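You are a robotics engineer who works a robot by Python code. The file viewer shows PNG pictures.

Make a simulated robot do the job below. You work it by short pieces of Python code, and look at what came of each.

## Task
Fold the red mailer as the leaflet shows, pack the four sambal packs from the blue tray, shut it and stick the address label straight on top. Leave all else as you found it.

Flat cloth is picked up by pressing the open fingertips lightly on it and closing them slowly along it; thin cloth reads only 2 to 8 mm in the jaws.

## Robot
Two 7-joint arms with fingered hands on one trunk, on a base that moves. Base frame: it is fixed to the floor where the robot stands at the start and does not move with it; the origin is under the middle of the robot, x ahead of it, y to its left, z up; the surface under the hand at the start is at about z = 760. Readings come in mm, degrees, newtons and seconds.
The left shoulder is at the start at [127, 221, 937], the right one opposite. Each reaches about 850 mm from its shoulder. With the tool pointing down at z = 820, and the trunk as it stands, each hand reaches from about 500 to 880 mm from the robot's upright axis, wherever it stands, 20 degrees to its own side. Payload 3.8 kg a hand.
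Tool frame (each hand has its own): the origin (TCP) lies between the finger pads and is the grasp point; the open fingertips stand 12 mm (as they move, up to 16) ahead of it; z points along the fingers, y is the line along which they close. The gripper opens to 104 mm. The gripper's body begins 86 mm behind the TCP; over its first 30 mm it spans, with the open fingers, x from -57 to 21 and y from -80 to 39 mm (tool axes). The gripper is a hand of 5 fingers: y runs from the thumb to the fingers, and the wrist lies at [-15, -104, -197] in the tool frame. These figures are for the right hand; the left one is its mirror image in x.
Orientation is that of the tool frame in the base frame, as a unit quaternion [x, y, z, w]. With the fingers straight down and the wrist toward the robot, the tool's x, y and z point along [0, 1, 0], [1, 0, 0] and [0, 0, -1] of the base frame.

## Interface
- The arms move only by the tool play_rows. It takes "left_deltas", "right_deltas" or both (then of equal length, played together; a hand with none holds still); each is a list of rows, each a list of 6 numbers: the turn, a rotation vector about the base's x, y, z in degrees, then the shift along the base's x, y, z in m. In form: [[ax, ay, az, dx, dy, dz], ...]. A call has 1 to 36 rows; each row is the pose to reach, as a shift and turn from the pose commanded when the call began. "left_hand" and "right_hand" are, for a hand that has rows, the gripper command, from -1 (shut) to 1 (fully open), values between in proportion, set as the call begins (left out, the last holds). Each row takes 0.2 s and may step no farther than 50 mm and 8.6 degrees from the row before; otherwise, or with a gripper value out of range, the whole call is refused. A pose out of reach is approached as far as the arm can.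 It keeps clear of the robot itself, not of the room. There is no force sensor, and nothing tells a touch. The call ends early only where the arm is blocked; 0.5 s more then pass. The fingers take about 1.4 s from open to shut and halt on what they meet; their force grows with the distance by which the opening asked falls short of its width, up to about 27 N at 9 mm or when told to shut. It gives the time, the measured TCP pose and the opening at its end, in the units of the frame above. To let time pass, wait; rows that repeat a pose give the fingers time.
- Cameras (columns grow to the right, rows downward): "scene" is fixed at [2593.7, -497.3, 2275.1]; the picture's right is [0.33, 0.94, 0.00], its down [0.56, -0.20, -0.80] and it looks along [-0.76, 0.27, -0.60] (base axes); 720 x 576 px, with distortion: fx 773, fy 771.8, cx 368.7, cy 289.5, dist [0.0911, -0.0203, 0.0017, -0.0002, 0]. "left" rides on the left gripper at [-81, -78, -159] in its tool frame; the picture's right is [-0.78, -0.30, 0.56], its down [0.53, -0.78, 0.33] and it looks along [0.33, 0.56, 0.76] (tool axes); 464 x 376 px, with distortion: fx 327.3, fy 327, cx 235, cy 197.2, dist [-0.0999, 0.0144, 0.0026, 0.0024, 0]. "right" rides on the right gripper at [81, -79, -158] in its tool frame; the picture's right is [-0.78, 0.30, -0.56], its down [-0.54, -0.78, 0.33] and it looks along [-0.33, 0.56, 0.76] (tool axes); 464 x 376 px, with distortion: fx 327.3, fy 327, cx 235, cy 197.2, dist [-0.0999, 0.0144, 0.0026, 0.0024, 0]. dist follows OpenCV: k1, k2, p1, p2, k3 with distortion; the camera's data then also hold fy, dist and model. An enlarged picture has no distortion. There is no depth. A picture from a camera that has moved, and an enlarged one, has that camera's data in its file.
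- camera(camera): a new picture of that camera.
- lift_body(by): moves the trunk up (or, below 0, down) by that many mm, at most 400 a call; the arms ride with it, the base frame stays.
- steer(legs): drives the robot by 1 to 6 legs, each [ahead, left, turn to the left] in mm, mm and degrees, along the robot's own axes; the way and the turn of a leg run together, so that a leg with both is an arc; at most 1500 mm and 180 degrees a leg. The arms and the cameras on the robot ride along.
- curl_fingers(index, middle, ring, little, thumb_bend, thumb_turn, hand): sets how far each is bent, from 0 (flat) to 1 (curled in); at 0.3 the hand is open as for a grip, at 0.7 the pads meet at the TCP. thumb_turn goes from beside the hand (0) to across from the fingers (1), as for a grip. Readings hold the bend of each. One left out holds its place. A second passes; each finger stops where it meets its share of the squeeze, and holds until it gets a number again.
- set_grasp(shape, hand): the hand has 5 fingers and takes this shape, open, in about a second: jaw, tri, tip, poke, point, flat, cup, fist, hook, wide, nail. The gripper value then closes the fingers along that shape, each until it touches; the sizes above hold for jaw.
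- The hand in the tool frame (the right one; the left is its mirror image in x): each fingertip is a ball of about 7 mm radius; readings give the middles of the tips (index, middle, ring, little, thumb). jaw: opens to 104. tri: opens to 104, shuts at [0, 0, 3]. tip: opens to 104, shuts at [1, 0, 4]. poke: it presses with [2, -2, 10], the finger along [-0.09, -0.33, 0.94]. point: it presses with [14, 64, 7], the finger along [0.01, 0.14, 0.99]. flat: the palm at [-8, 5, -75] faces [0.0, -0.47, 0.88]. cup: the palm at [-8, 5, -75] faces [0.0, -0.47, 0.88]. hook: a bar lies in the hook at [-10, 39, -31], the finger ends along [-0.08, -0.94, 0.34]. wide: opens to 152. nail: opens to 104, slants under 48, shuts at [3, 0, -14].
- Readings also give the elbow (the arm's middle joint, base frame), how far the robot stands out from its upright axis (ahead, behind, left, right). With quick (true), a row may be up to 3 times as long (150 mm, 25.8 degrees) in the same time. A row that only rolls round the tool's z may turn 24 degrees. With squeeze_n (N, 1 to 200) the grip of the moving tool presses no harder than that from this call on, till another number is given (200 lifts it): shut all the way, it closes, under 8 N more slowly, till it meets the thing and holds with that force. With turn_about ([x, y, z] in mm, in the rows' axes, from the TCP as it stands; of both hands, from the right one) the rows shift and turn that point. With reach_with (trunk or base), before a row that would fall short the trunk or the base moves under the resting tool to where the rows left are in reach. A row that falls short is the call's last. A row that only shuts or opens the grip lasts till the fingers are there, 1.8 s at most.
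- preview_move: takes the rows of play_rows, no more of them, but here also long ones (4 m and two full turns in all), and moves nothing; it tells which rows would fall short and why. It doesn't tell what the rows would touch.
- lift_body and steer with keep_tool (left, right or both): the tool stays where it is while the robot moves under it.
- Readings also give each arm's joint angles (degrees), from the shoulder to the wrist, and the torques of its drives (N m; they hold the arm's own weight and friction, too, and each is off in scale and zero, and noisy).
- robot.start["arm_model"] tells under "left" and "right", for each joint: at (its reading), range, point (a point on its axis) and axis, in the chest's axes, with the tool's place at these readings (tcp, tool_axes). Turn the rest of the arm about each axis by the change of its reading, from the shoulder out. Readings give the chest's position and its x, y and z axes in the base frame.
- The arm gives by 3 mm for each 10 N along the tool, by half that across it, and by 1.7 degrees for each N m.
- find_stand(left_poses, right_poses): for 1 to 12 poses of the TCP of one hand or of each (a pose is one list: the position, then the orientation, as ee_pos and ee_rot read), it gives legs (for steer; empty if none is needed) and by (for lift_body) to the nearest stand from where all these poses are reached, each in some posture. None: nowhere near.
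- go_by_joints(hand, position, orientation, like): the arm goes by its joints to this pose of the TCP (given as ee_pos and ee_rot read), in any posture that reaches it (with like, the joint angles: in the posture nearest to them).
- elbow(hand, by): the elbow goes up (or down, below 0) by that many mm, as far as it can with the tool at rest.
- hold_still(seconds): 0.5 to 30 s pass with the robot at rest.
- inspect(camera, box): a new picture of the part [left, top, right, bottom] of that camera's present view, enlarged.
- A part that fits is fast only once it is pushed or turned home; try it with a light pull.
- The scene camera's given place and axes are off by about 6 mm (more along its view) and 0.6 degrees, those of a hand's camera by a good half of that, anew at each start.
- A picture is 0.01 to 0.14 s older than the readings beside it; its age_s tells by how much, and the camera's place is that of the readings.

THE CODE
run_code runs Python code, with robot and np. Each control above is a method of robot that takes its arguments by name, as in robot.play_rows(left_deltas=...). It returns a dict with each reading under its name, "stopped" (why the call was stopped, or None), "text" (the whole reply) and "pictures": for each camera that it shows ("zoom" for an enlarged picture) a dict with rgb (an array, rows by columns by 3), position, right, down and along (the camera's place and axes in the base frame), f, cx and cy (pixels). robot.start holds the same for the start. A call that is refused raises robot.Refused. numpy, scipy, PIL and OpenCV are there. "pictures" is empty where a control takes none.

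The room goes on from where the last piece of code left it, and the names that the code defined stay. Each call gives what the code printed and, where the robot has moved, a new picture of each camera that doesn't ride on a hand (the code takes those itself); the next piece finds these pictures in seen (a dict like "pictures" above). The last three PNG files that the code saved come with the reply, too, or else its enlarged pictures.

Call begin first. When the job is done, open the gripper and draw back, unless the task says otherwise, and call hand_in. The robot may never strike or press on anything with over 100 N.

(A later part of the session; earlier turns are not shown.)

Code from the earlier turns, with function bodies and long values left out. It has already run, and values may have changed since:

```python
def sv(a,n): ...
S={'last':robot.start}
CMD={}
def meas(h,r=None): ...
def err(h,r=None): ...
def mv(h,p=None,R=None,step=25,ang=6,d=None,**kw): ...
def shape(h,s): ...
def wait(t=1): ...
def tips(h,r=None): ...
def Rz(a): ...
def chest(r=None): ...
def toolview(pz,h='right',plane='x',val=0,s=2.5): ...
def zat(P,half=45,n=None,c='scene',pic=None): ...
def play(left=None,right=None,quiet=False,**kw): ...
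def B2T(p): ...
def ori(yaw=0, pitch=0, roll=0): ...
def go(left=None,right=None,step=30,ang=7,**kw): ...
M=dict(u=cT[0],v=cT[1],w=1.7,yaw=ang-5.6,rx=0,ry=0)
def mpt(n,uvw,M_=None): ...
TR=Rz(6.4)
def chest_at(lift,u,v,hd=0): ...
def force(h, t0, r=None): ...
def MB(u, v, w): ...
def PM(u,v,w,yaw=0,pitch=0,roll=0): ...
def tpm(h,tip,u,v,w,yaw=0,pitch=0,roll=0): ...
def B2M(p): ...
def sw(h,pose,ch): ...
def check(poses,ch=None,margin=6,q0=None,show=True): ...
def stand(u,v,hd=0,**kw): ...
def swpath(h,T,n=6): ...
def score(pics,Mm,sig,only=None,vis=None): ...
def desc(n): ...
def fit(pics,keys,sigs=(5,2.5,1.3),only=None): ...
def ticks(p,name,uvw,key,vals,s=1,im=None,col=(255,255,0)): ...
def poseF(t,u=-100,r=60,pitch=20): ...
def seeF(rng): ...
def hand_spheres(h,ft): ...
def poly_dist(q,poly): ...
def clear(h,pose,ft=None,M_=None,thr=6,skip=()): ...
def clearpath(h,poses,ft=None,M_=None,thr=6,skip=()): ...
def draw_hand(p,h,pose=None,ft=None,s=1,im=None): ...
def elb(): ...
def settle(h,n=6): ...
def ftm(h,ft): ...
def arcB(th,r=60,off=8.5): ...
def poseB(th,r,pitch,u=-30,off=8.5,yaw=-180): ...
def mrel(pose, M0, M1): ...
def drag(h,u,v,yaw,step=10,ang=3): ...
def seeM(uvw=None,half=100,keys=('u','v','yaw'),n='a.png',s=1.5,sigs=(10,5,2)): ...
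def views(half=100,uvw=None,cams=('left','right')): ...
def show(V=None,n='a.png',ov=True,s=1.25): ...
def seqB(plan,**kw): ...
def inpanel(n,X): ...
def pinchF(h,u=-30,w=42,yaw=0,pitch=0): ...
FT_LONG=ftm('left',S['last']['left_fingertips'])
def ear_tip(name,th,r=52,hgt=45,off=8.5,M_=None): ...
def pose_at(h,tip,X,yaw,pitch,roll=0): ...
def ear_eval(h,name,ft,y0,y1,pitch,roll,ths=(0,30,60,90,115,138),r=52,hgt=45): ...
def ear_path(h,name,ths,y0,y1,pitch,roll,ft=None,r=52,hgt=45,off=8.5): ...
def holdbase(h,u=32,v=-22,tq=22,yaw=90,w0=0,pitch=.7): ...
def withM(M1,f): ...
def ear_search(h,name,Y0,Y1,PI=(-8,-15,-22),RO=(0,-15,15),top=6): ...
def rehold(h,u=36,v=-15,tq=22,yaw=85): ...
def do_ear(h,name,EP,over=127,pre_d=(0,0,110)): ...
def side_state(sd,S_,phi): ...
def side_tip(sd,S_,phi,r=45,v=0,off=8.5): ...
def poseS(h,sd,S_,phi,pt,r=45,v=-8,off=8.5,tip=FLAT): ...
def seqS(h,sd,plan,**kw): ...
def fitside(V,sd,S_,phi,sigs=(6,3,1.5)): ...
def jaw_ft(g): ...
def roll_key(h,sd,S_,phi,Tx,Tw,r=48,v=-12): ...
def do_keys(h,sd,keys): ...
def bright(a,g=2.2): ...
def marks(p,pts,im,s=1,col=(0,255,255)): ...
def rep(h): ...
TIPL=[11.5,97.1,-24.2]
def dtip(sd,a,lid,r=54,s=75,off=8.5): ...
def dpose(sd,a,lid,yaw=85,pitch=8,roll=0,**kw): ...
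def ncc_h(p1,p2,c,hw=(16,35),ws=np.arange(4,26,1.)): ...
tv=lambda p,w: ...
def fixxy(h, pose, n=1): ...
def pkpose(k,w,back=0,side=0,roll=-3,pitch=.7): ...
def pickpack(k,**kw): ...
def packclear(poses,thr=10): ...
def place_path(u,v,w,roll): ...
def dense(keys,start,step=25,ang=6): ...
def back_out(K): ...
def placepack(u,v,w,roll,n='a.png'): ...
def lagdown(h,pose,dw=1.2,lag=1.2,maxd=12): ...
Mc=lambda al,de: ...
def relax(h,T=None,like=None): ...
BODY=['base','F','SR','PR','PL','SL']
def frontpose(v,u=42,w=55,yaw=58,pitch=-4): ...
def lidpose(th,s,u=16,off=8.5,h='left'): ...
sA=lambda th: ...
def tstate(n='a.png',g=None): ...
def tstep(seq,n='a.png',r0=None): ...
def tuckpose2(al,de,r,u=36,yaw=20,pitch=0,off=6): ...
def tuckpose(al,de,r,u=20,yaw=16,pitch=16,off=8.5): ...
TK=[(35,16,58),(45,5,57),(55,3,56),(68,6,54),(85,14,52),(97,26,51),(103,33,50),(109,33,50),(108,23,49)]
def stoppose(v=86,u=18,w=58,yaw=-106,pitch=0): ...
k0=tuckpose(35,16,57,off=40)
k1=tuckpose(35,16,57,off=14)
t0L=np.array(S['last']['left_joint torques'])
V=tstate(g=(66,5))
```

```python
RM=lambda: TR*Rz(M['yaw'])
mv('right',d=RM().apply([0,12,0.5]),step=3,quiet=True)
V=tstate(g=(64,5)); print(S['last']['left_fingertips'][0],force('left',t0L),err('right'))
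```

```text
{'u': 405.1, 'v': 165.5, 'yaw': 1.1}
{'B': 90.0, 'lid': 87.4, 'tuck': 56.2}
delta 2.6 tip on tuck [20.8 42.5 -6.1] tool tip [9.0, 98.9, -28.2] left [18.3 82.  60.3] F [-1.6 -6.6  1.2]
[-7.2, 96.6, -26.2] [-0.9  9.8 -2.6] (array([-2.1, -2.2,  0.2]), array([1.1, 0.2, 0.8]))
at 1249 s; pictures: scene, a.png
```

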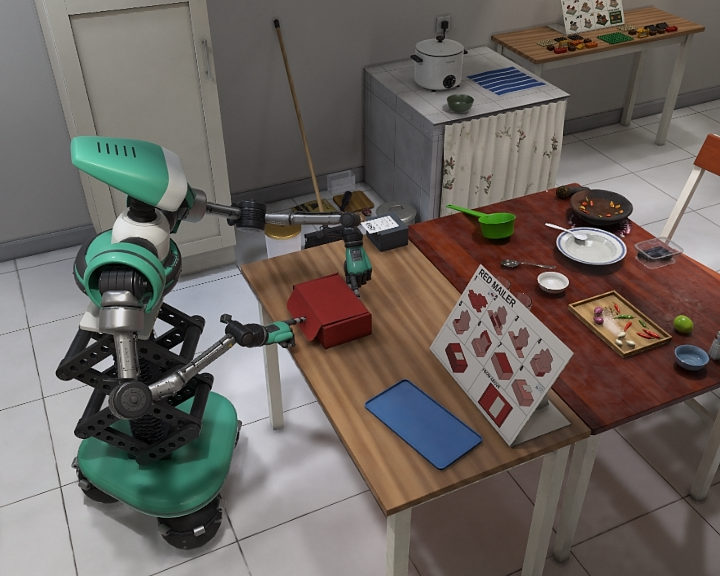

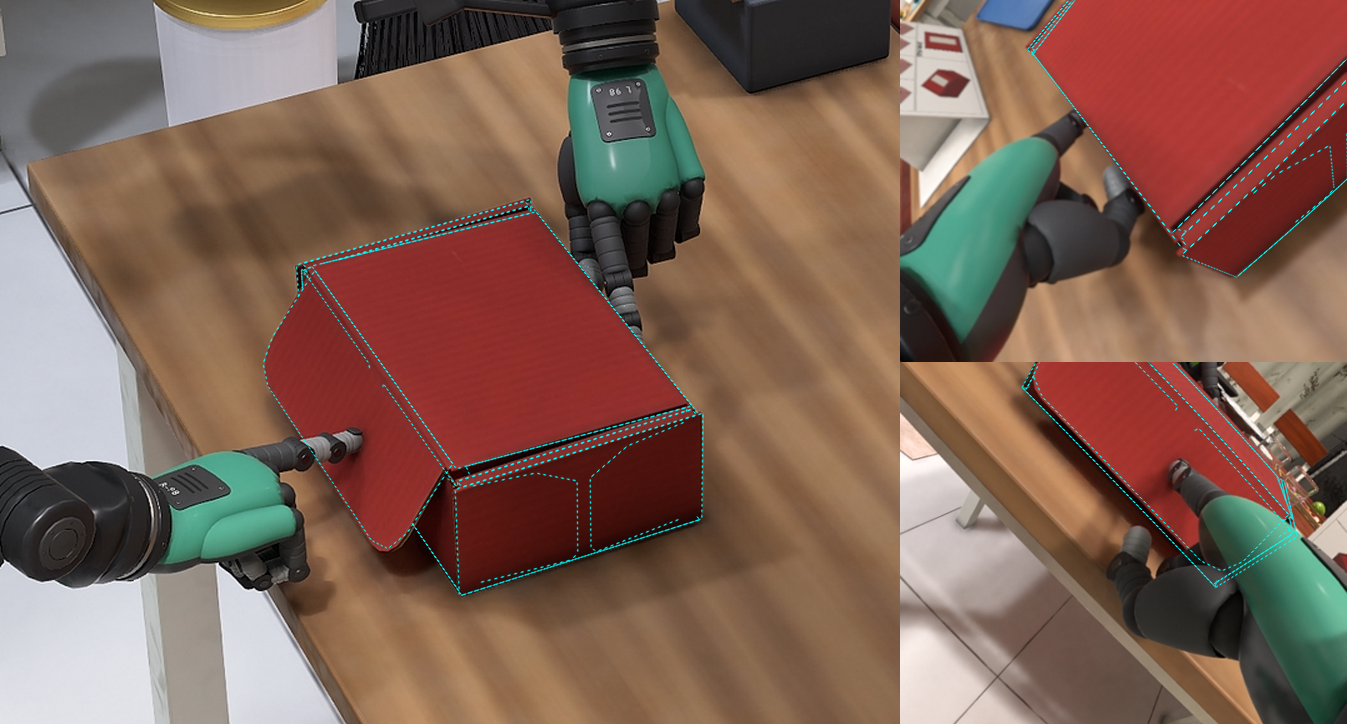

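```python
p,R=CMD['right']
play(right=dense([(p+RM().apply([0,-22,2]),R),(p+RM().apply([0,-32,14]),R),(p+RM().apply([0,-38,45]),R),(p+RM().apply([0,-50,80]),R)],CMD['right'],6),quiet=True)
go(right=PM(40,-200,95,8,0),step=20); elb()
shape('right','fist'); settle('right')
V=views(70,uvw=MB(0,-60,80)); fit(V,['u','v','yaw'],sigs=(3,2,1.3),only=BODY); M.update(lid=74,tuck=38); fit(V,['B','lid','tuck'],sigs=(4,2,1.3)); show(V)
z=zat(tips('right')[1],28); 
a=toolview(z,'right','x',-11,4) if True else None
sv(a,'b.png')
```

```text
right [ 849.5 -183.9  854.3] err [ 0.8 -0.7 -0.7] [-0.3  0.2 -0.3] q [ 39.  39. -35. 136.  41. -90.  25.]
elbows [ 38.5  42.5 203.1] [ 635.6 -375.   128.9]
right [1.0, 1.0, 1.0, 1.0, 0.86, 0.85] [[5.4, -5.1, -57.7], [-9.2, -7.4, -58.5], [-25.0, -10.6, -62.5], [-36.9, -8.7, -67.4], [20.0, 17.7, -19.7]]
{'u': 404.5, 'v': 140.9, 'yaw': 2.2}
{'B': 88.3, 'lid': 64.5, 'tuck': 49.2}
at 1258 s; pictures: scene, a.png, b.png
```

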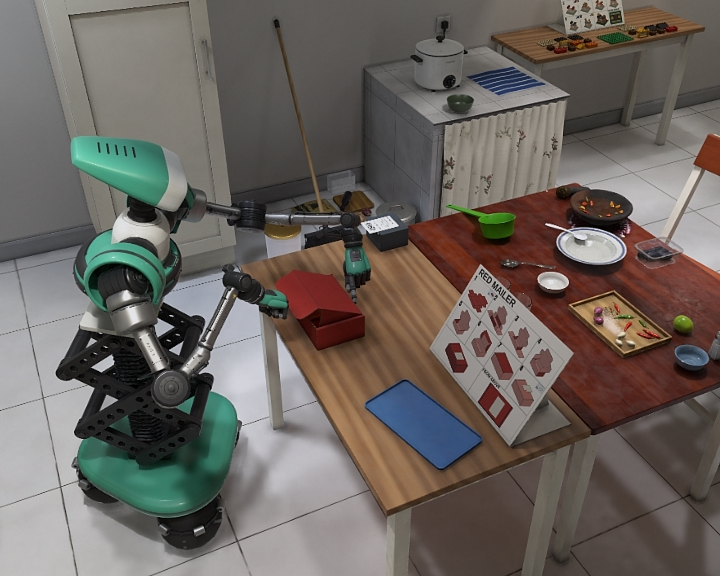

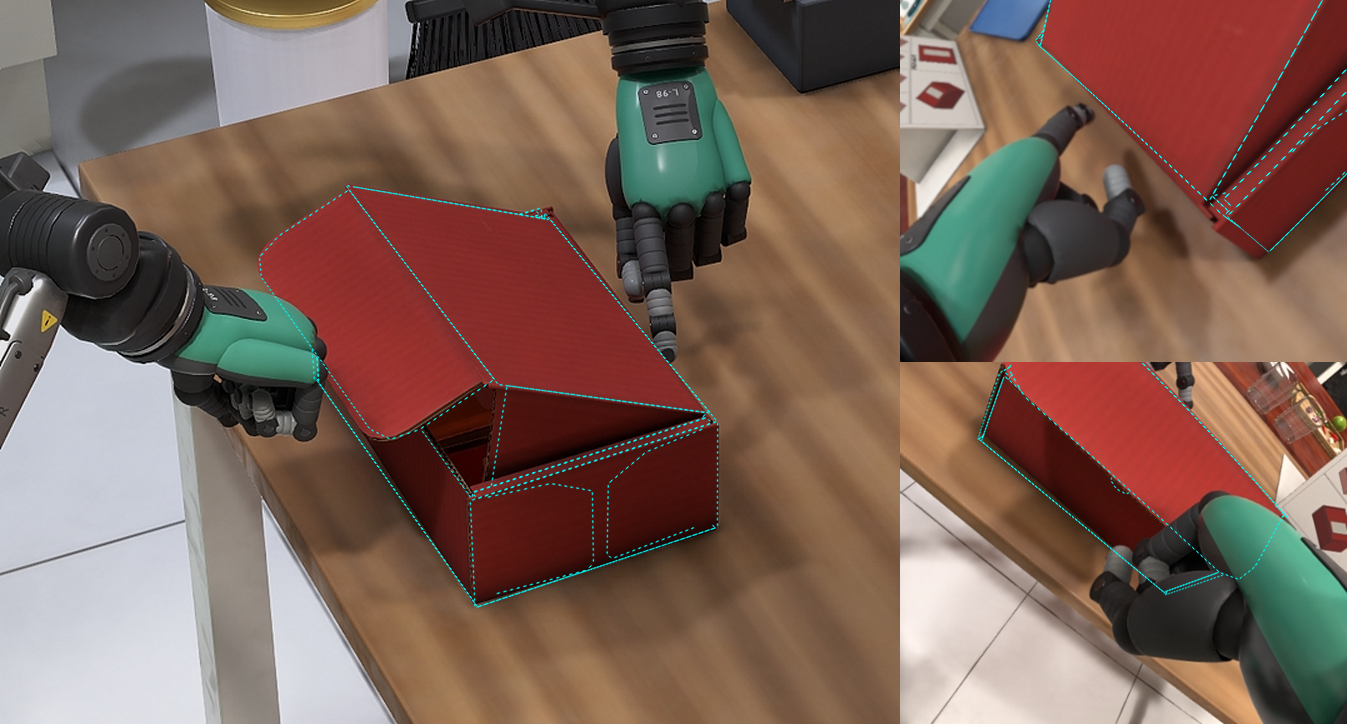

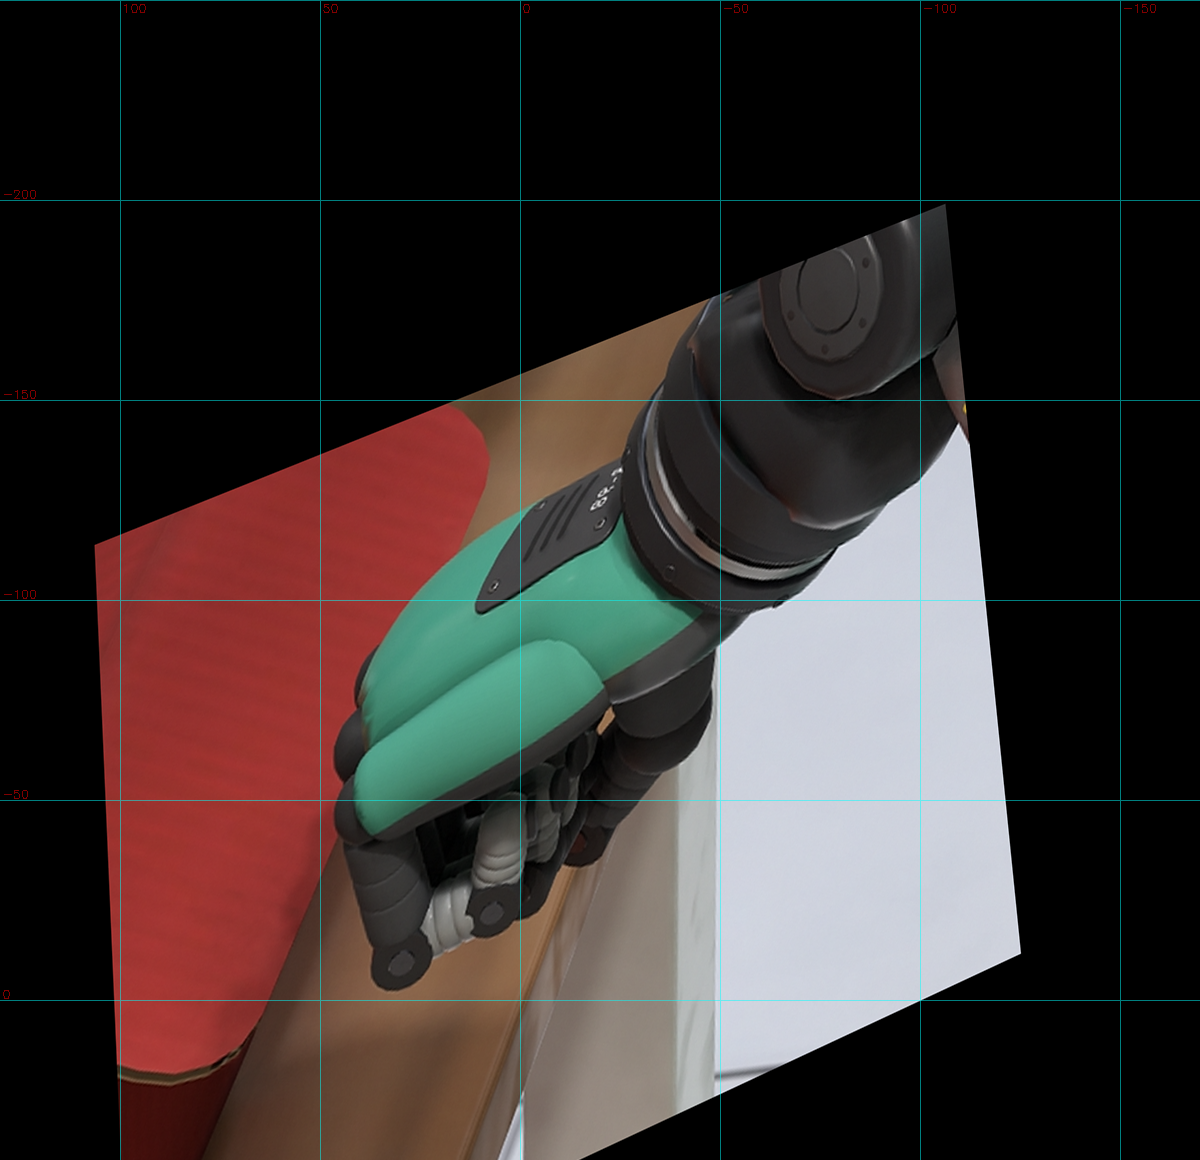

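```python
FIST=[-11,34,-42]
def ttip(al,de,u=20): return mpt('tuck',[u,375,0],Mc(al,de))
def fistpose(X,pitch=10): return pose_at('right',FIST,X,0,pitch)
de0=180-M['B']-M['lid']; al0=M['tuck']
for k in [(al0,de0),(58,25),(68,23),(78,23),(88,25),(95,28)]: print(k,B2M(ttip(*k)).round(0),round(sw('right',fistpose(ttip(*k)),chest())))
f0=fistpose(ttip(al0,de0)+RM().apply([0,-22,0]))
go(left=stoppose(v=92,u=20,w=66),right=f0,step=15); go(left=stoppose(v=85,u=20,w=66),step=4,quiet=True)
t0R=np.array(S['last']['right_joint torques']); t0L=np.array(S['last']['left_joint torques'])
go(right=fistpose(ttip(al0,de0)),step=5,quiet=True)
def tstate(n='a.png',g=None):
    V=views(60,uvw=MB(0,-30,80)); 
    if g: M.update(Mc(*g))
    fit(V,['u','v','yaw'],sigs=(3,2,1.3),only=BODY)
    best=max(((score(V,{**M,'lid':l,'tuck':t},1.8,['lid','tuck','DL','DR']),l,t) for l in M['lid']+np.arange(-10,12.1,2) if l+M['B']<181 for t in M['tuck']+np.arange(-21,10,3)))
    M.update(lid=best[1],tuck=best[2]); fit(V,['B','lid','tuck'],sigs=(1.5,))
    p,R=meas('right'); e=R.inv().apply(mpt('tuck',[B2M(p)[0],375,0])-p)
    print('delta',round(180-M['B']-M['lid'],1),'edge',B2M(mpt('tuck',[20,375,0])),'edge in tool',e,'index on tuck',inpanel('tuck',tips('right')[0])-[0,303,0],'left',B2M(tips('left')[0]),S['last']['left_fingertips'][0],'F',force('right',t0R)); show(V,n=n); return V
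V=tstate()
```

```text
(49.24329272475306, 27.283496756752555) [  20. -120.  121.] 285
(58, 25) [  20. -117.  103.] 294
(68, 23) [  20. -109.   86.] 307
(78, 23) [  20. -100.   78.] 319
(88, 25) [ 20. -89.  78.] 329
(95, 28) [ 20. -81.  83.] 335
left [695.5 103.5 801.1] err [-0.7  0.2 -0.7] [ 0.2 -0.   0. ] q [ 70.  26. -39.  58.  80. -82. -63.]
right [ 817.7 -180.4  833. ] err [-1.3 -0.5 -0.3] [0.2 0.2 0.2] q [ 30.  38. -41. 141.  20. -80.  34.]
{'u': 403.8, 'v': 142.8, 'yaw': 0.2}
{'B': 89.1, 'lid': 64.1, 'tuck': 53.5}
delta 26.7 edge [  20.  -119.7  113.8] edge in tool [ -1.   35.1 -35.1] index on tuck [ 10.7 104.3 -33.2] left [17.6 84.2 65.2] [-12.0, 96.3, -24.1] F [-0.  -1.5 -0.6]
at 1261 s; pictures: scene, a.png
```

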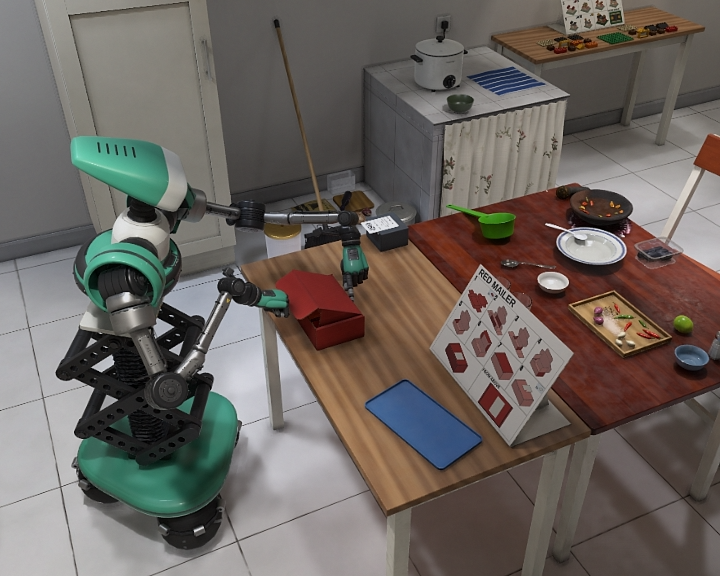

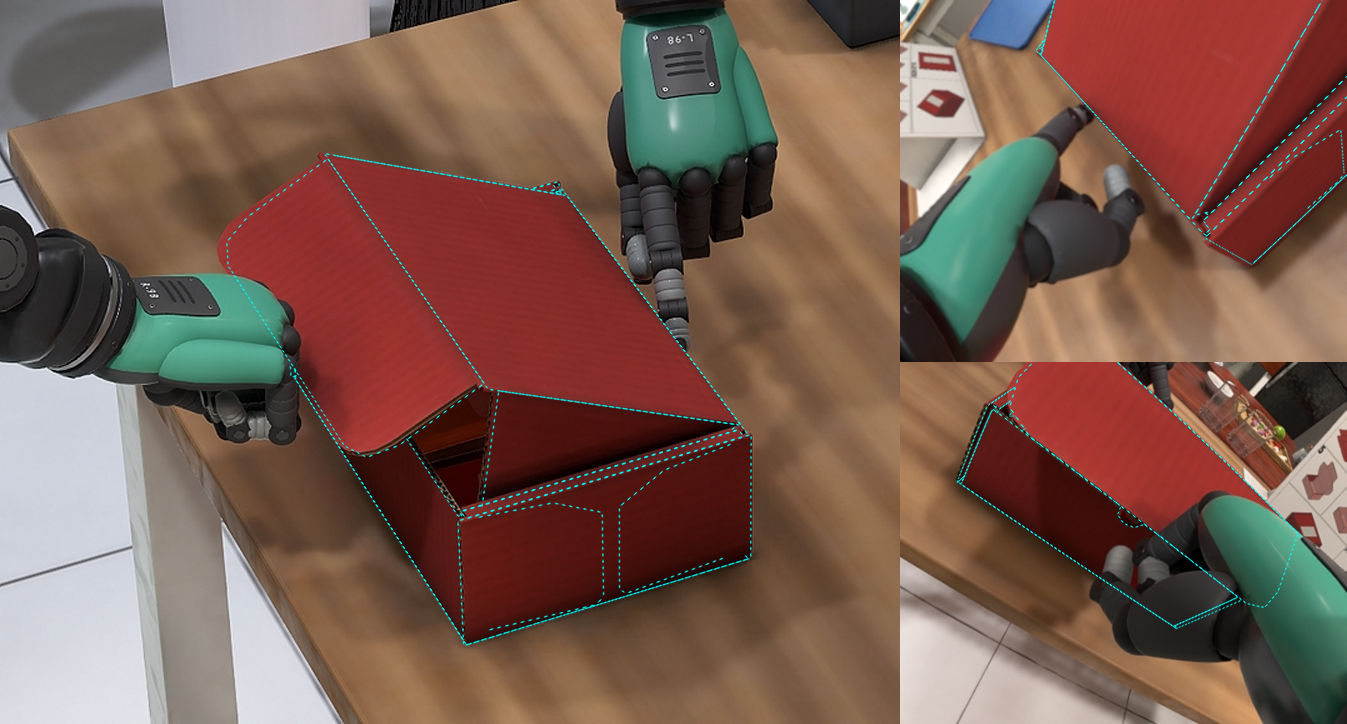

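```python
def tstate(n='a.png',g=None,half=60):
    V=views(half,uvw=MB(0,-30,80)); 
    if g: M.update(Mc(*g))
    fit(V,['u','v','yaw'],sigs=(3,1.5),only=BODY)
    best=max(((score(V,{**M,'lid':l,'tuck':t},2.0,['lid','tuck','DL','DR']),l,t) for l in M['lid']+np.arange(-10,12.1,2) if l+M['B']<181 for t in M['tuck']+np.arange(-21,10,3)))
    M.update(lid=best[1],tuck=best[2]); fit(V,['u','v','yaw','lid','tuck'],sigs=(3,1.5)); fit(V,['B','lid','tuck'],sigs=(1.3,))
    p,R=meas('right'); e=R.inv().apply(mpt('tuck',[B2M(p)[0],375,0])-p)
    print('delta',round(180-M['B']-M['lid'],1),'edge',B2M(mpt('tuck',[20,375,0])),'edge in tool',e,'index on tuck',inpanel('tuck',tips('right')[0])-[0,303,0],'left',B2M(tips('left')[0]),S['last']['left_fingertips'][0],'F',force('right',t0R)); show(V,n=n); return V
M.update(yaw=2.2,v=141.5,u=404.3,tuck=49.2,lid=64.5,B=88.3)
L=[fistpose(ttip(*k)+RM().apply([0,e,0])) for k,e in [((49.2,27.2),4),((53,26),6),((58,25),7),((63,24),8),((68,23),9)]]
play(right=dense(L,CMD['right'],4),quiet=True)
V=tstate(g=(68,23))
```

```text
{'u': 404.0, 'v': 149.0, 'yaw': -0.7}
{'u': 404.3, 'v': 148.6, 'yaw': -0.6, 'lid': 68.9, 'tuck': 68.8}
{'B': 88.3, 'lid': 68.6, 'tuck': 68.3}
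delta 23.1 edge [  20.  -109.    86.6] edge in tool [ -1.   31.6 -42.4] index on tuck [ 10.4  93.4 -33.7] left [21.7 84.5 73.2] [-5.1, 101.8, -33.2] F [ 0.3 -1.4 -1.3]
at 1264 s; pictures: scene, a.png
```

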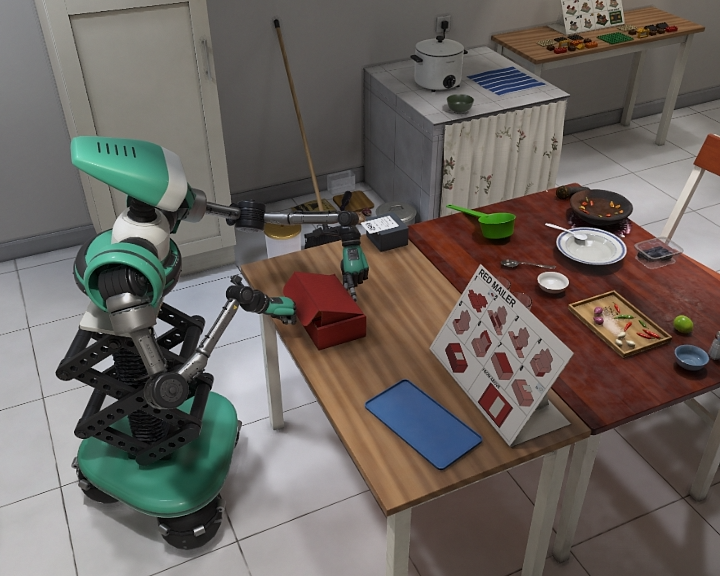

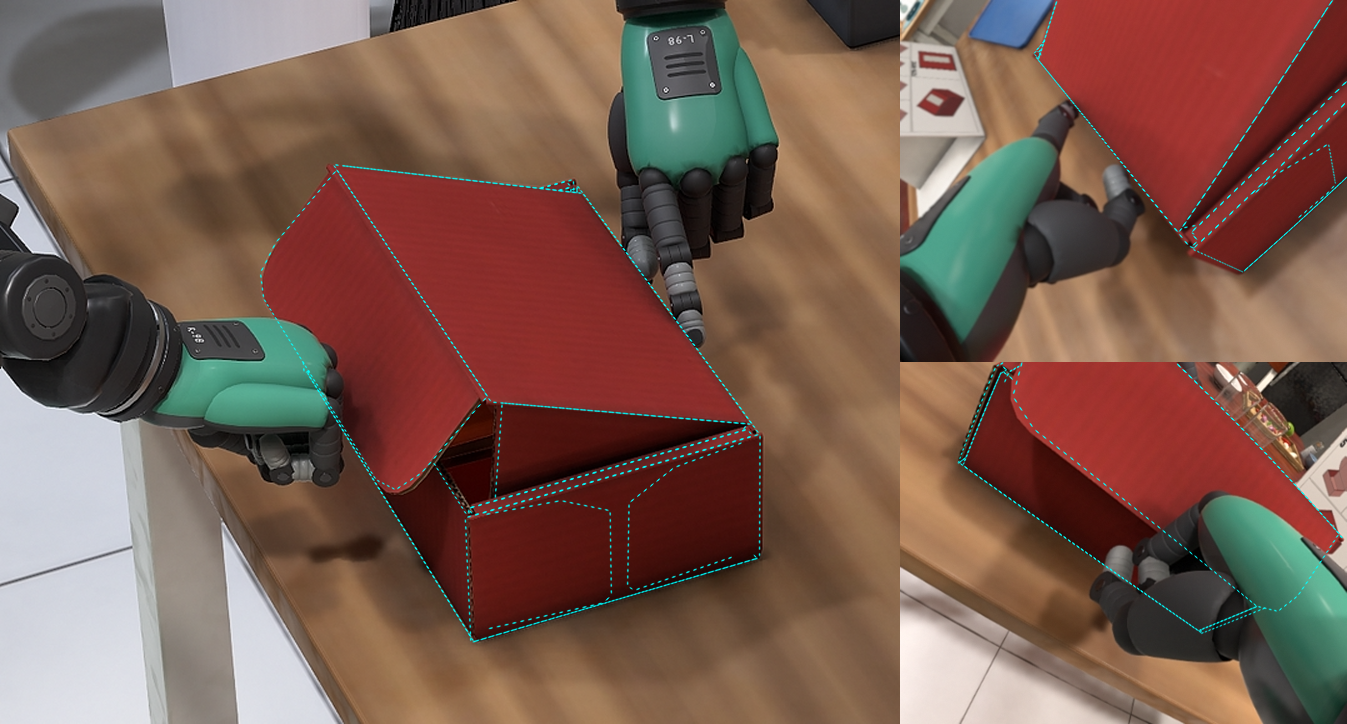

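```python
mv('left',d=[0,0,-11],step=3,quiet=True); print(B2M(tips('left'))[[0,4]],S['last']['left_fingertips'][0])
def fstep(seq,extra=0,n='a.png'):
    X0=mpt('tuck',[20,375,0]); p,R=CMD['right']
    L=[(p+ttip(*k)-X0+RM().apply([0,extra*(i+1)/len(seq),0]),R) for i,k in enumerate(seq)]
    print('move',RM().inv().apply(L[-1][0]-p)); play(right=dense(L,CMD['right'],4),quiet=True); return tstate(n,g=seq[-1])
V=fstep([(75,23),(82,24),(88,25.5),(93,28)],extra=1)
```

```text
[[ 19.8  82.3  60.6]
 [-49.7  87.3  57. ]] [-6.1, 100.0, -31.0]
move [ 0.  26.8 -2.8]
{'u': 404.8, 'v': 145.5, 'yaw': -1.9}
{'u': 405.2, 'v': 144.3, 'yaw': -1.7, 'lid': 63.9, 'tuck': 96.9}
{'B': 88.8, 'lid': 63.2, 'tuck': 97.6}
delta 28.0 edge [ 20.  -78.6  81.6] edge in tool [ -1.3  30.  -41.5] index on tuck [ 12.5  76.1 -38.8] left [10.5 84.5 53.4] [-13.6, 94.9, -24.8] F [ 0.4 -4.6 -1.7]
at 1269 s; pictures: scene, a.png
```

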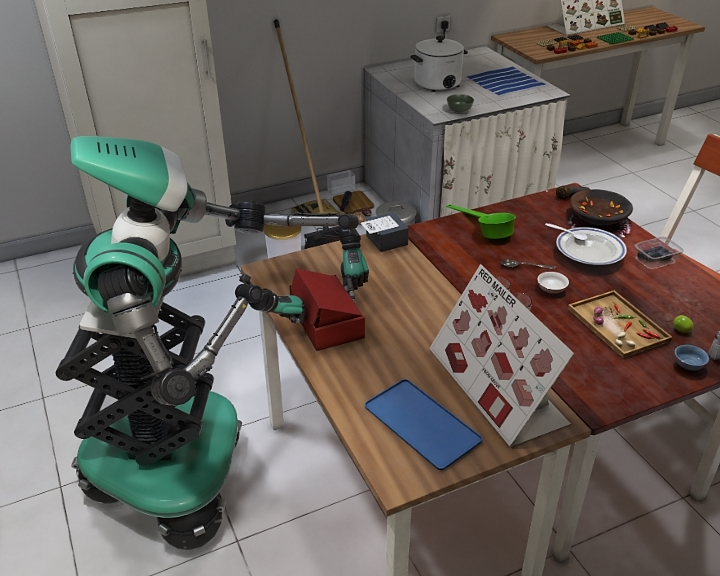

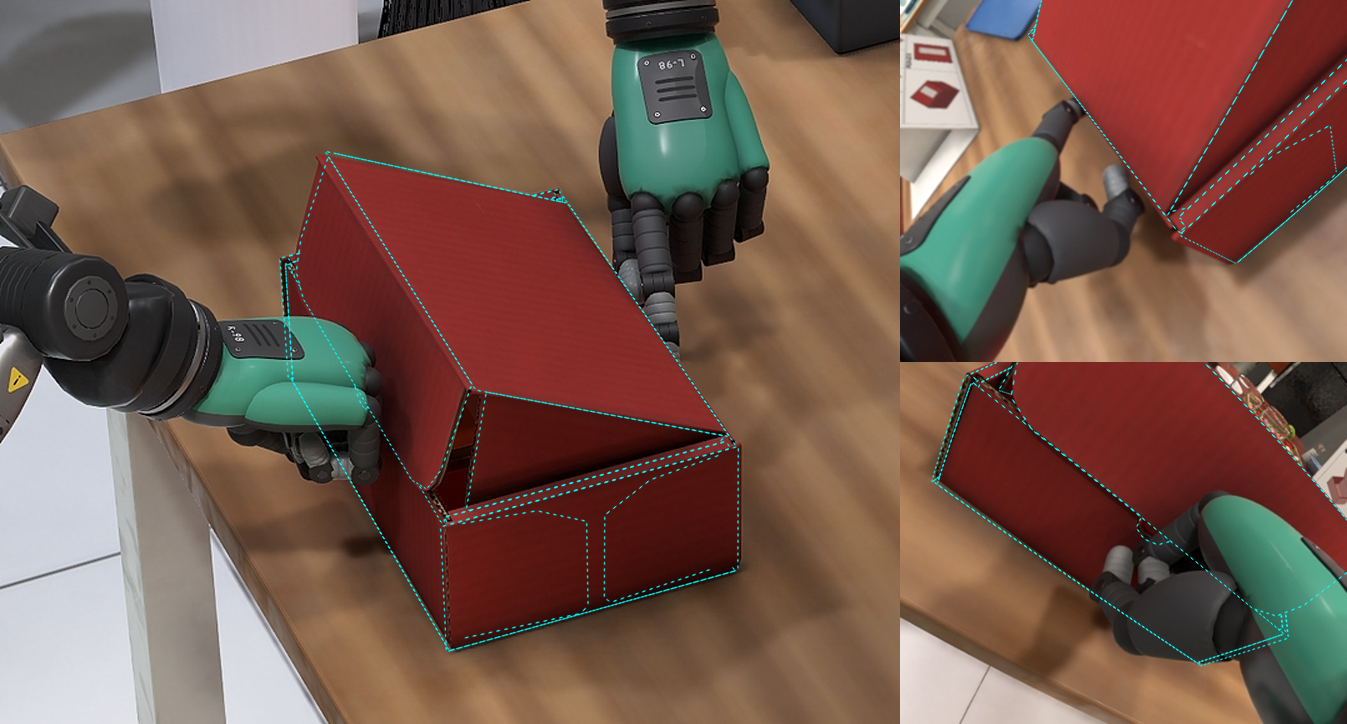

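```python
KN=np.array([-11,31,-68.]); PIP=np.array([-11,18,-22.])
def knpose(al,de,pitch,r=45,u=20,off=11): return pose_at('right',KN,mpt('tuck',[u,303+r,-off],Mc(al,de)),0,pitch)
def rimgap(pose):
    a,b=[B2M(pose[0]+pose[1].apply(x))[1:] for x in (KN,PIP)]; e=np.array([-77.5,79.]); t=np.clip((e-a)@(b-a)/((b-a)@(b-a)),0,1); return round(float(np.linalg.norm(a+t*(b-a)-e)-9),1)
p,R=meas('right'); print('knuckle now',inpanel('tuck',p+R.apply(KN))-[0,303,0],'gap',rimgap((p,R)),S['last']['right_joint angles']); elb()
for al,de in [(97,28),(102,30),(106,30),(106,28),(105,25),(104,23),(102,20)]:
    print(al,de,B2M(ttip(al,de)).round(1),[rimgap(knpose(al,de,pt)) for pt in (-10,-17,-24,-30)])
check({'right':[knpose(104,29,pt) for pt in (0,-10,-17,-24,-30)]},q0=S['last']['right_joint angles'])
print(clear('right',knpose(105,25,-24),None,Mc(105,25),thr=10))
```

```text
knuckle now [ 26.6  48.5 -12. ] gap -2.1 [34.6, 29.9, -45.1, 125.1, 17.3, -73.2, 30.1]
elbows [ 29.3  41.9 196.5] [ 592.5 -362.    94.6]
97 28 [ 20.  -79.2  81.9] [7.1, 10.3, 13.3, 15.6]
102 30 [ 20.  -73.2  85.2] [4.4, 8.2, 11.9, 14.7]
106 30 [ 20.  -68.3  83.8] [1.1, 5.0, 8.7, 11.6]
106 28 [ 20.  -68.4  78.7] [-0.2, 3.1, 6.1, 8.6]
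105 25 [ 20.  -69.4  71.2] [-1.7, 0.6, 2.8, 4.5]
104 23 [ 20.  -70.3  66.3] [-2.7, -1.0, 0.6, 1.8]
102 20 [ 20.  -71.9  58.8] [-4.1, -3.3, -2.6, -2.1]
   right [ 41.  23. -46. 120.  21. -89.  32.] e 0.1 sw 361 elb [ 580. -318.   98.]
   right [ 46.  19. -45. 116.  28. -99.  31.] e 0.1 sw 381 elb [ 574. -291.  107.]
   right [  49.   16.  -44.  112.   32. -106.   31.] e 0.0 sw 398 elb [ 568. -272.  114.]
   right [  56.   17.  -49.  107.   41. -109.   35.] e 0.0 sw 417 elb [ 582. -253.  140.]
   right [  64.   19.  -55.  103.   52. -109.   39.] e 0.0 sw 434 elb [ 599. -237.  171.]
{'middle/F': 5.1, 'index/F': 6.2, 'ring/F': 9.7, 'palm/tuck': 3.8, 'little/tuck': 7.1, 'ring/tuck': -0.5, 'middle/tuck': -3.9, 'index/tuck': -0.5}
at 1269 s; pictures: none, as the robot has not moved
```

```python
def kstep(seq,n='a.png',extra=0):
    p,R=CMD['right']; K0=p+R.apply(KN); r=inpanel('tuck',meas('right')[0]+meas('right')[1].apply(KN))[1]-303
    X0=mpt('tuck',[20,303+r,-11]); L=[]
    for i,(al,de,pt) in enumerate(seq):
        R1=ori(YF,pt); K=K0+mpt('tuck',[20,303+r,-11],Mc(al,de))-X0+RM().apply([0,extra*(i+1)/len(seq),0]); L.append((K-R1.apply(KN),R1))
    print('r',round(r,1),'move',RM().inv().apply(K-K0)); play(right=dense(L,CMD['right'],4,2.5),quiet=True); V=tstate(n,g=seq[-1][:2])
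    pr=meas('right'); print('knuckle',inpanel('tuck',pr[0]+pr[1].apply(KN))-[0,303,0],'gap',rimgap(pr),np.round(S['last']['right_joint angles'])); return V
hd=TR.inv().apply(CMD['right'][1].apply([0,1,0])); YF=np.degrees(np.arctan2(-hd[0],hd[1])); print(YF); YF=YF-2
V=kstep([(98.5,28.5,2),(100,29,-6),(102,30,-14),(104,30.5,-20),(106,30.5,-24)],extra=1)
```

```text
2.199999999999988
r 48.5 move [0.  8.6 3.1]
{'u': 406.2, 'v': 148.0, 'yaw': -1.3}
{'u': 405.5, 'v': 147.3, 'yaw': -1.1, 'lid': 65.9, 'tuck': 97.9}
{'B': 89.0, 'lid': 65.6, 'tuck': 98.4}
delta 25.3 edge [ 20.  -77.9  74. ] edge in tool [ -1.3  46.8 -33.3] index on tuck [  8.5  42.3 -49.2] left [16.2 84.4 57. ] [-11.9, 98.8, -28.1] F [-1.  -5.  -0.7]
knuckle [ 24.1  35.7 -11.9] gap 12.7 [  54.   18.  -46.  109.   40. -109.   31.]
at 1272 s; pictures: scene, a.png
```

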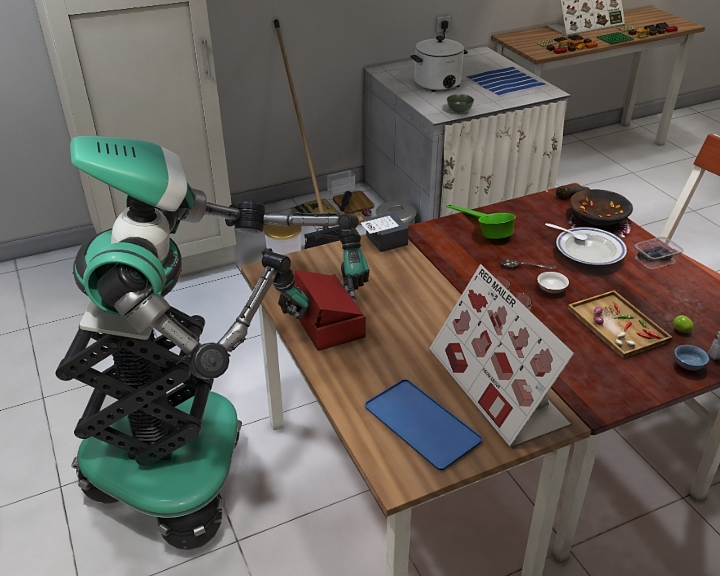

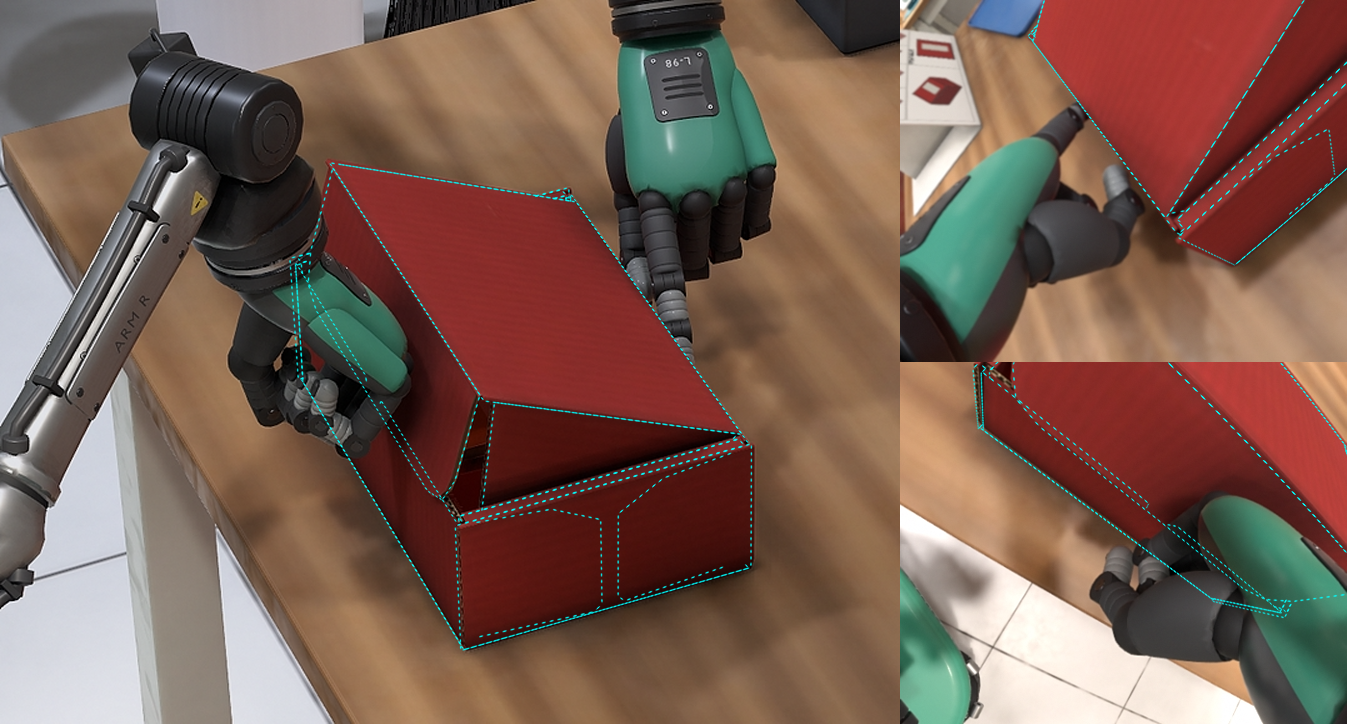

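```python
mv('right',d=RM().apply([0,-2,2]),quiet=True); mv('right',d=RM().apply([0,3,12]),step=3,quiet=True)
V=tstate(g=(98,30)); pr=meas('right'); print('knuckle',inpanel('tuck',pr[0]+pr[1].apply(KN))-[0,303,0],'gap',rimgap(pr))
```

```text
{'u': 405.7, 'v': 145.4, 'yaw': -1.2}
{'u': 405.6, 'v': 145.0, 'yaw': -1.1, 'lid': 59.9, 'tuck': 100.8}
{'B': 89.3, 'lid': 59.6, 'tuck': 100.6}
delta 31.2 edge [ 20.  -75.3  88.9] edge in tool [ -1.2  44.9 -32.9] index on tuck [  8.9  44.6 -48.6] left [15.6 84.3 57.4] [-11.9, 99.1, -27.9] F [-2.4 -2.9 -4.3]
knuckle [ 24.5  36.1 -11.7] gap 18.3
at 1274 s; pictures: scene, a.png
```

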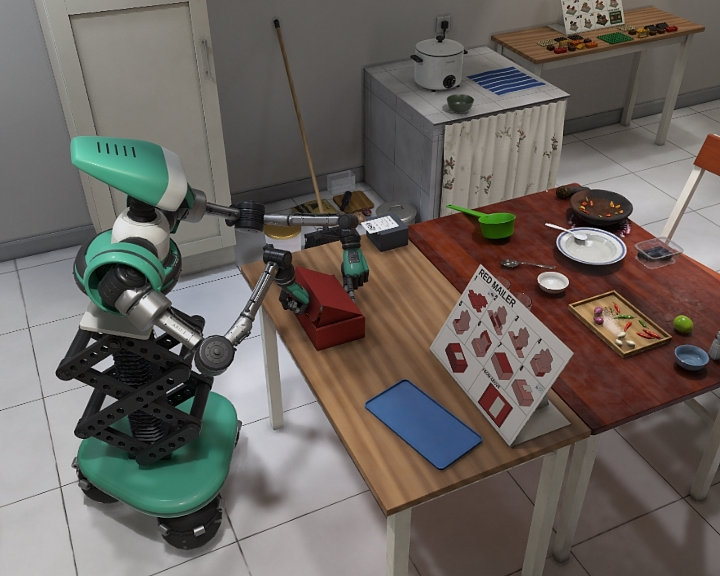

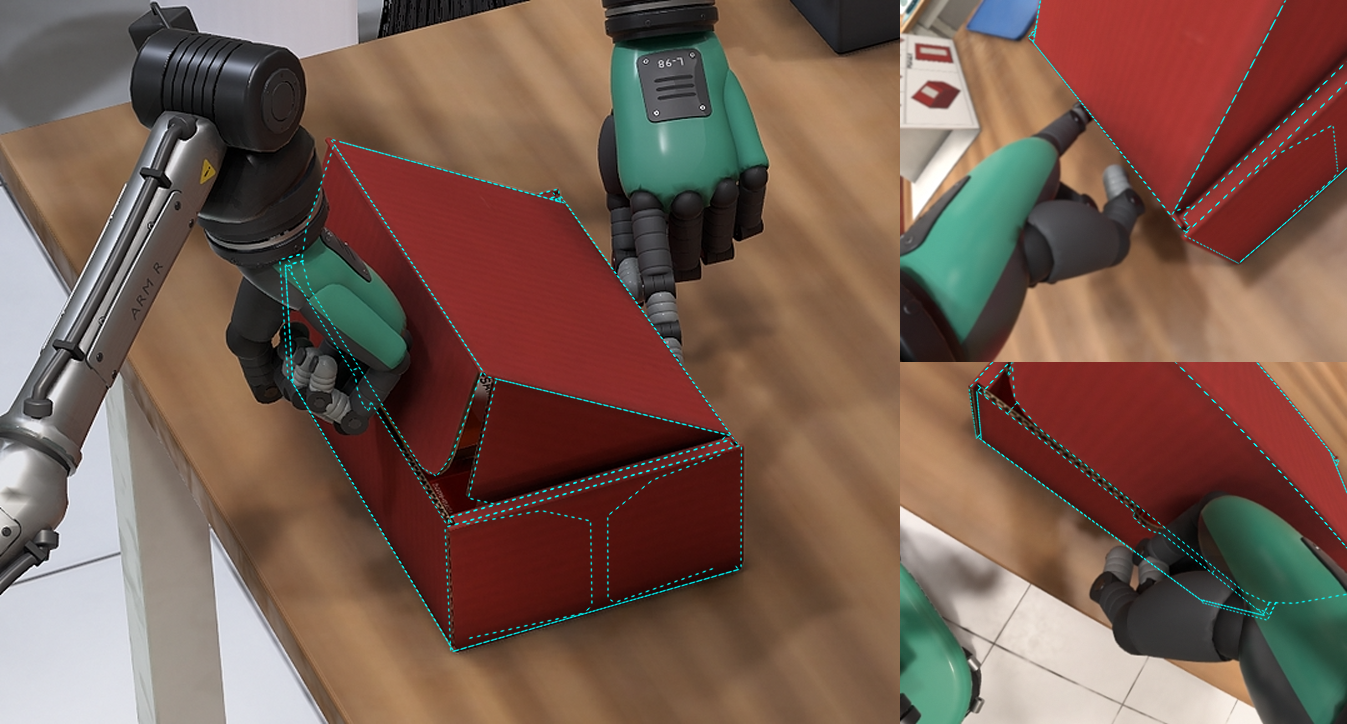

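```python
V=kstep([(103.5,31.2,-24),(106.5,31,-24)],extra=1.0,n='b.png')
if B2M(mpt('tuck',[20,375,0]))[1]>-72.5:
    a_=M['tuck']; V=kstep([(a_,29,-24),(a_,27,-24),(a_-.5,25,-24)])
```

```text
r 36.1 move [ 0.   4.1 -2.6]
{'u': 405.8, 'v': 145.2, 'yaw': -1.1}
{'u': 405.7, 'v': 145.3, 'yaw': -1.2, 'lid': 60.3, 'tuck': 108.0}
{'B': 89.2, 'lid': 60.3, 'tuck': 107.9}
delta 30.5 edge [ 20.  -66.6  84.5] edge in tool [ -1.4  52.  -35.3] index on tuck [  8.7  39.4 -52. ] left [15.1 83.9 57.2] [-11.9, 99.1, -27.9] F [-2.1 -3.4 -3.5]
knuckle [ 24.3  35.9 -14.3] gap 14.9 [  66.   24.  -57.  107.   52. -103.   39.]
r 35.9 move [  0.   -3.7 -14.1]
{'u': 405.9, 'v': 145.5, 'yaw': -1.2}
{'u': 405.8, 'v': 145.5, 'yaw': -1.2, 'lid': 66.0, 'tuck': 115.9}
{'B': 89.5, 'lid': 65.6, 'tuck': 116.1}
delta 24.9 edge [ 20.  -56.4  70.1] edge in tool [ -1.7  65.2 -39.9] index on tuck [  8.3  26.6 -56.7] left [15.2 84.2 57.5] [-11.9, 99.1, -27.9] F [-2.7 -4.2 -2.9]
knuckle [ 23.8  32.2 -19.2] gap 9.5 [  65.   25.  -58.  108.   51. -101.   39.]
at 1277 s; pictures: scene, b.png, a.png
```

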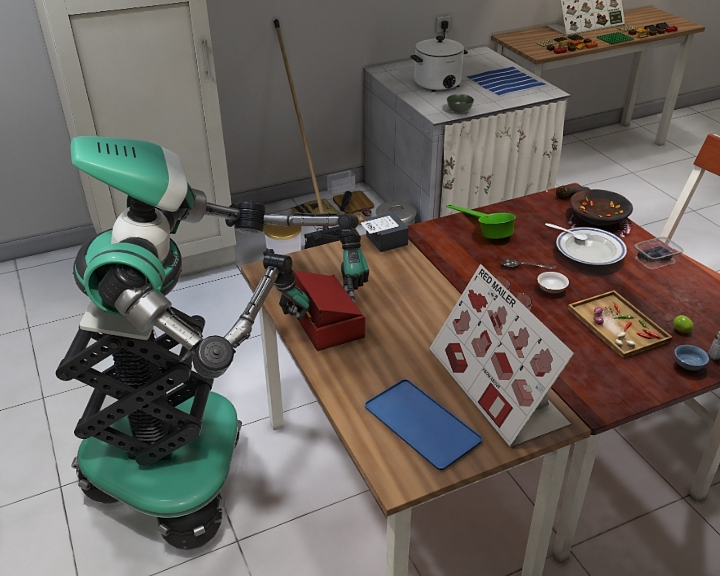

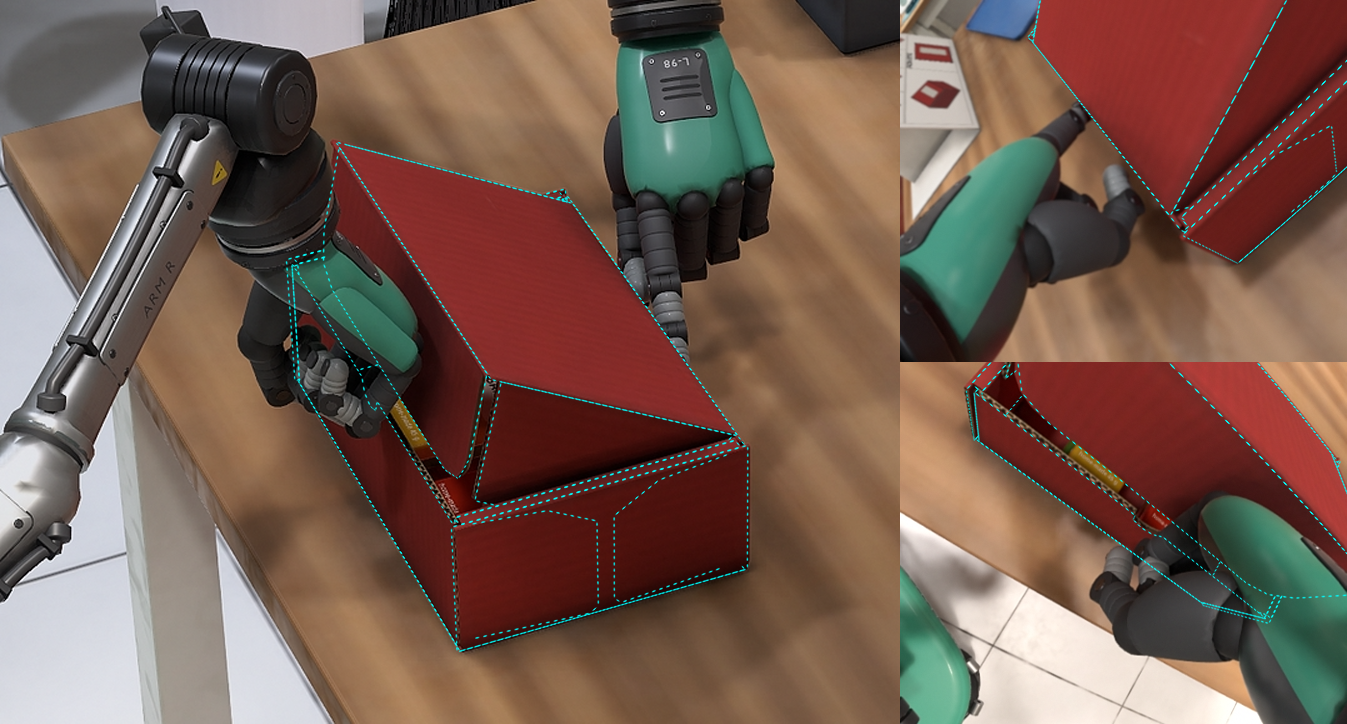

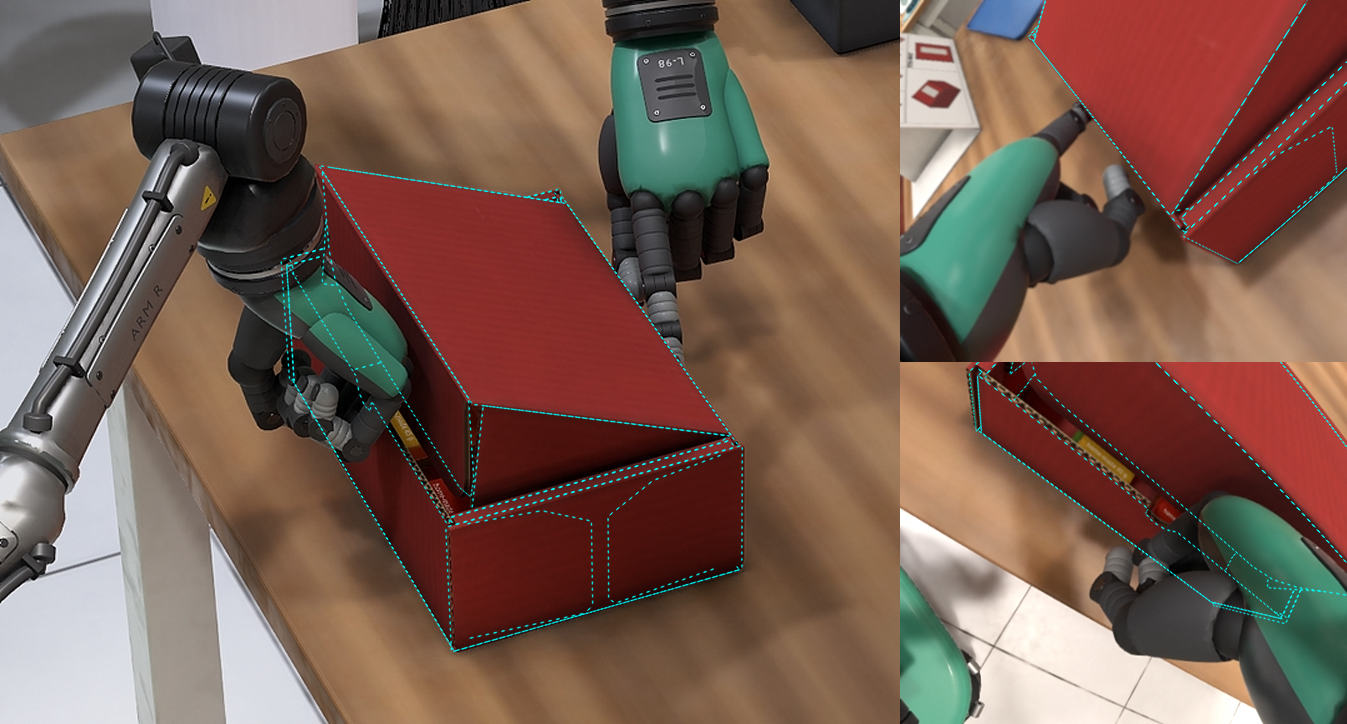

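```python
M['tuck']=108
p,R=CMD['right']
play(right=dense([(p+RM().apply([0,-2,-4.5]),R),(p+RM().apply([0,-4.5,-9]),R),(p+RM().apply([0,-12,-10]),R),(p+RM().apply([0,-35,-8]),R)],CMD['right'],3),quiet=True); wait(.5)
V=tstate(g=(102,21))
```

```text
{'u': 407.2, 'v': 140.0, 'yaw': -1.7}
{'u': 406.3, 'v': 140.2, 'yaw': -1.9, 'lid': 70.7, 'tuck': 108.7}
{'B': 89.6, 'lid': 70.5, 'tuck': 108.8}
delta 19.9 edge [ 20.  -64.5  58. ] edge in tool [ -3.3  83.9 -45.7] index on tuck [ 10.2  26.1 -77.4] left [ 9.  87.5 54.3] [-12.1, 95.4, -23.8] F [-2.2  0.4 -5.4]
at 1281 s; pictures: scene, a.png
```

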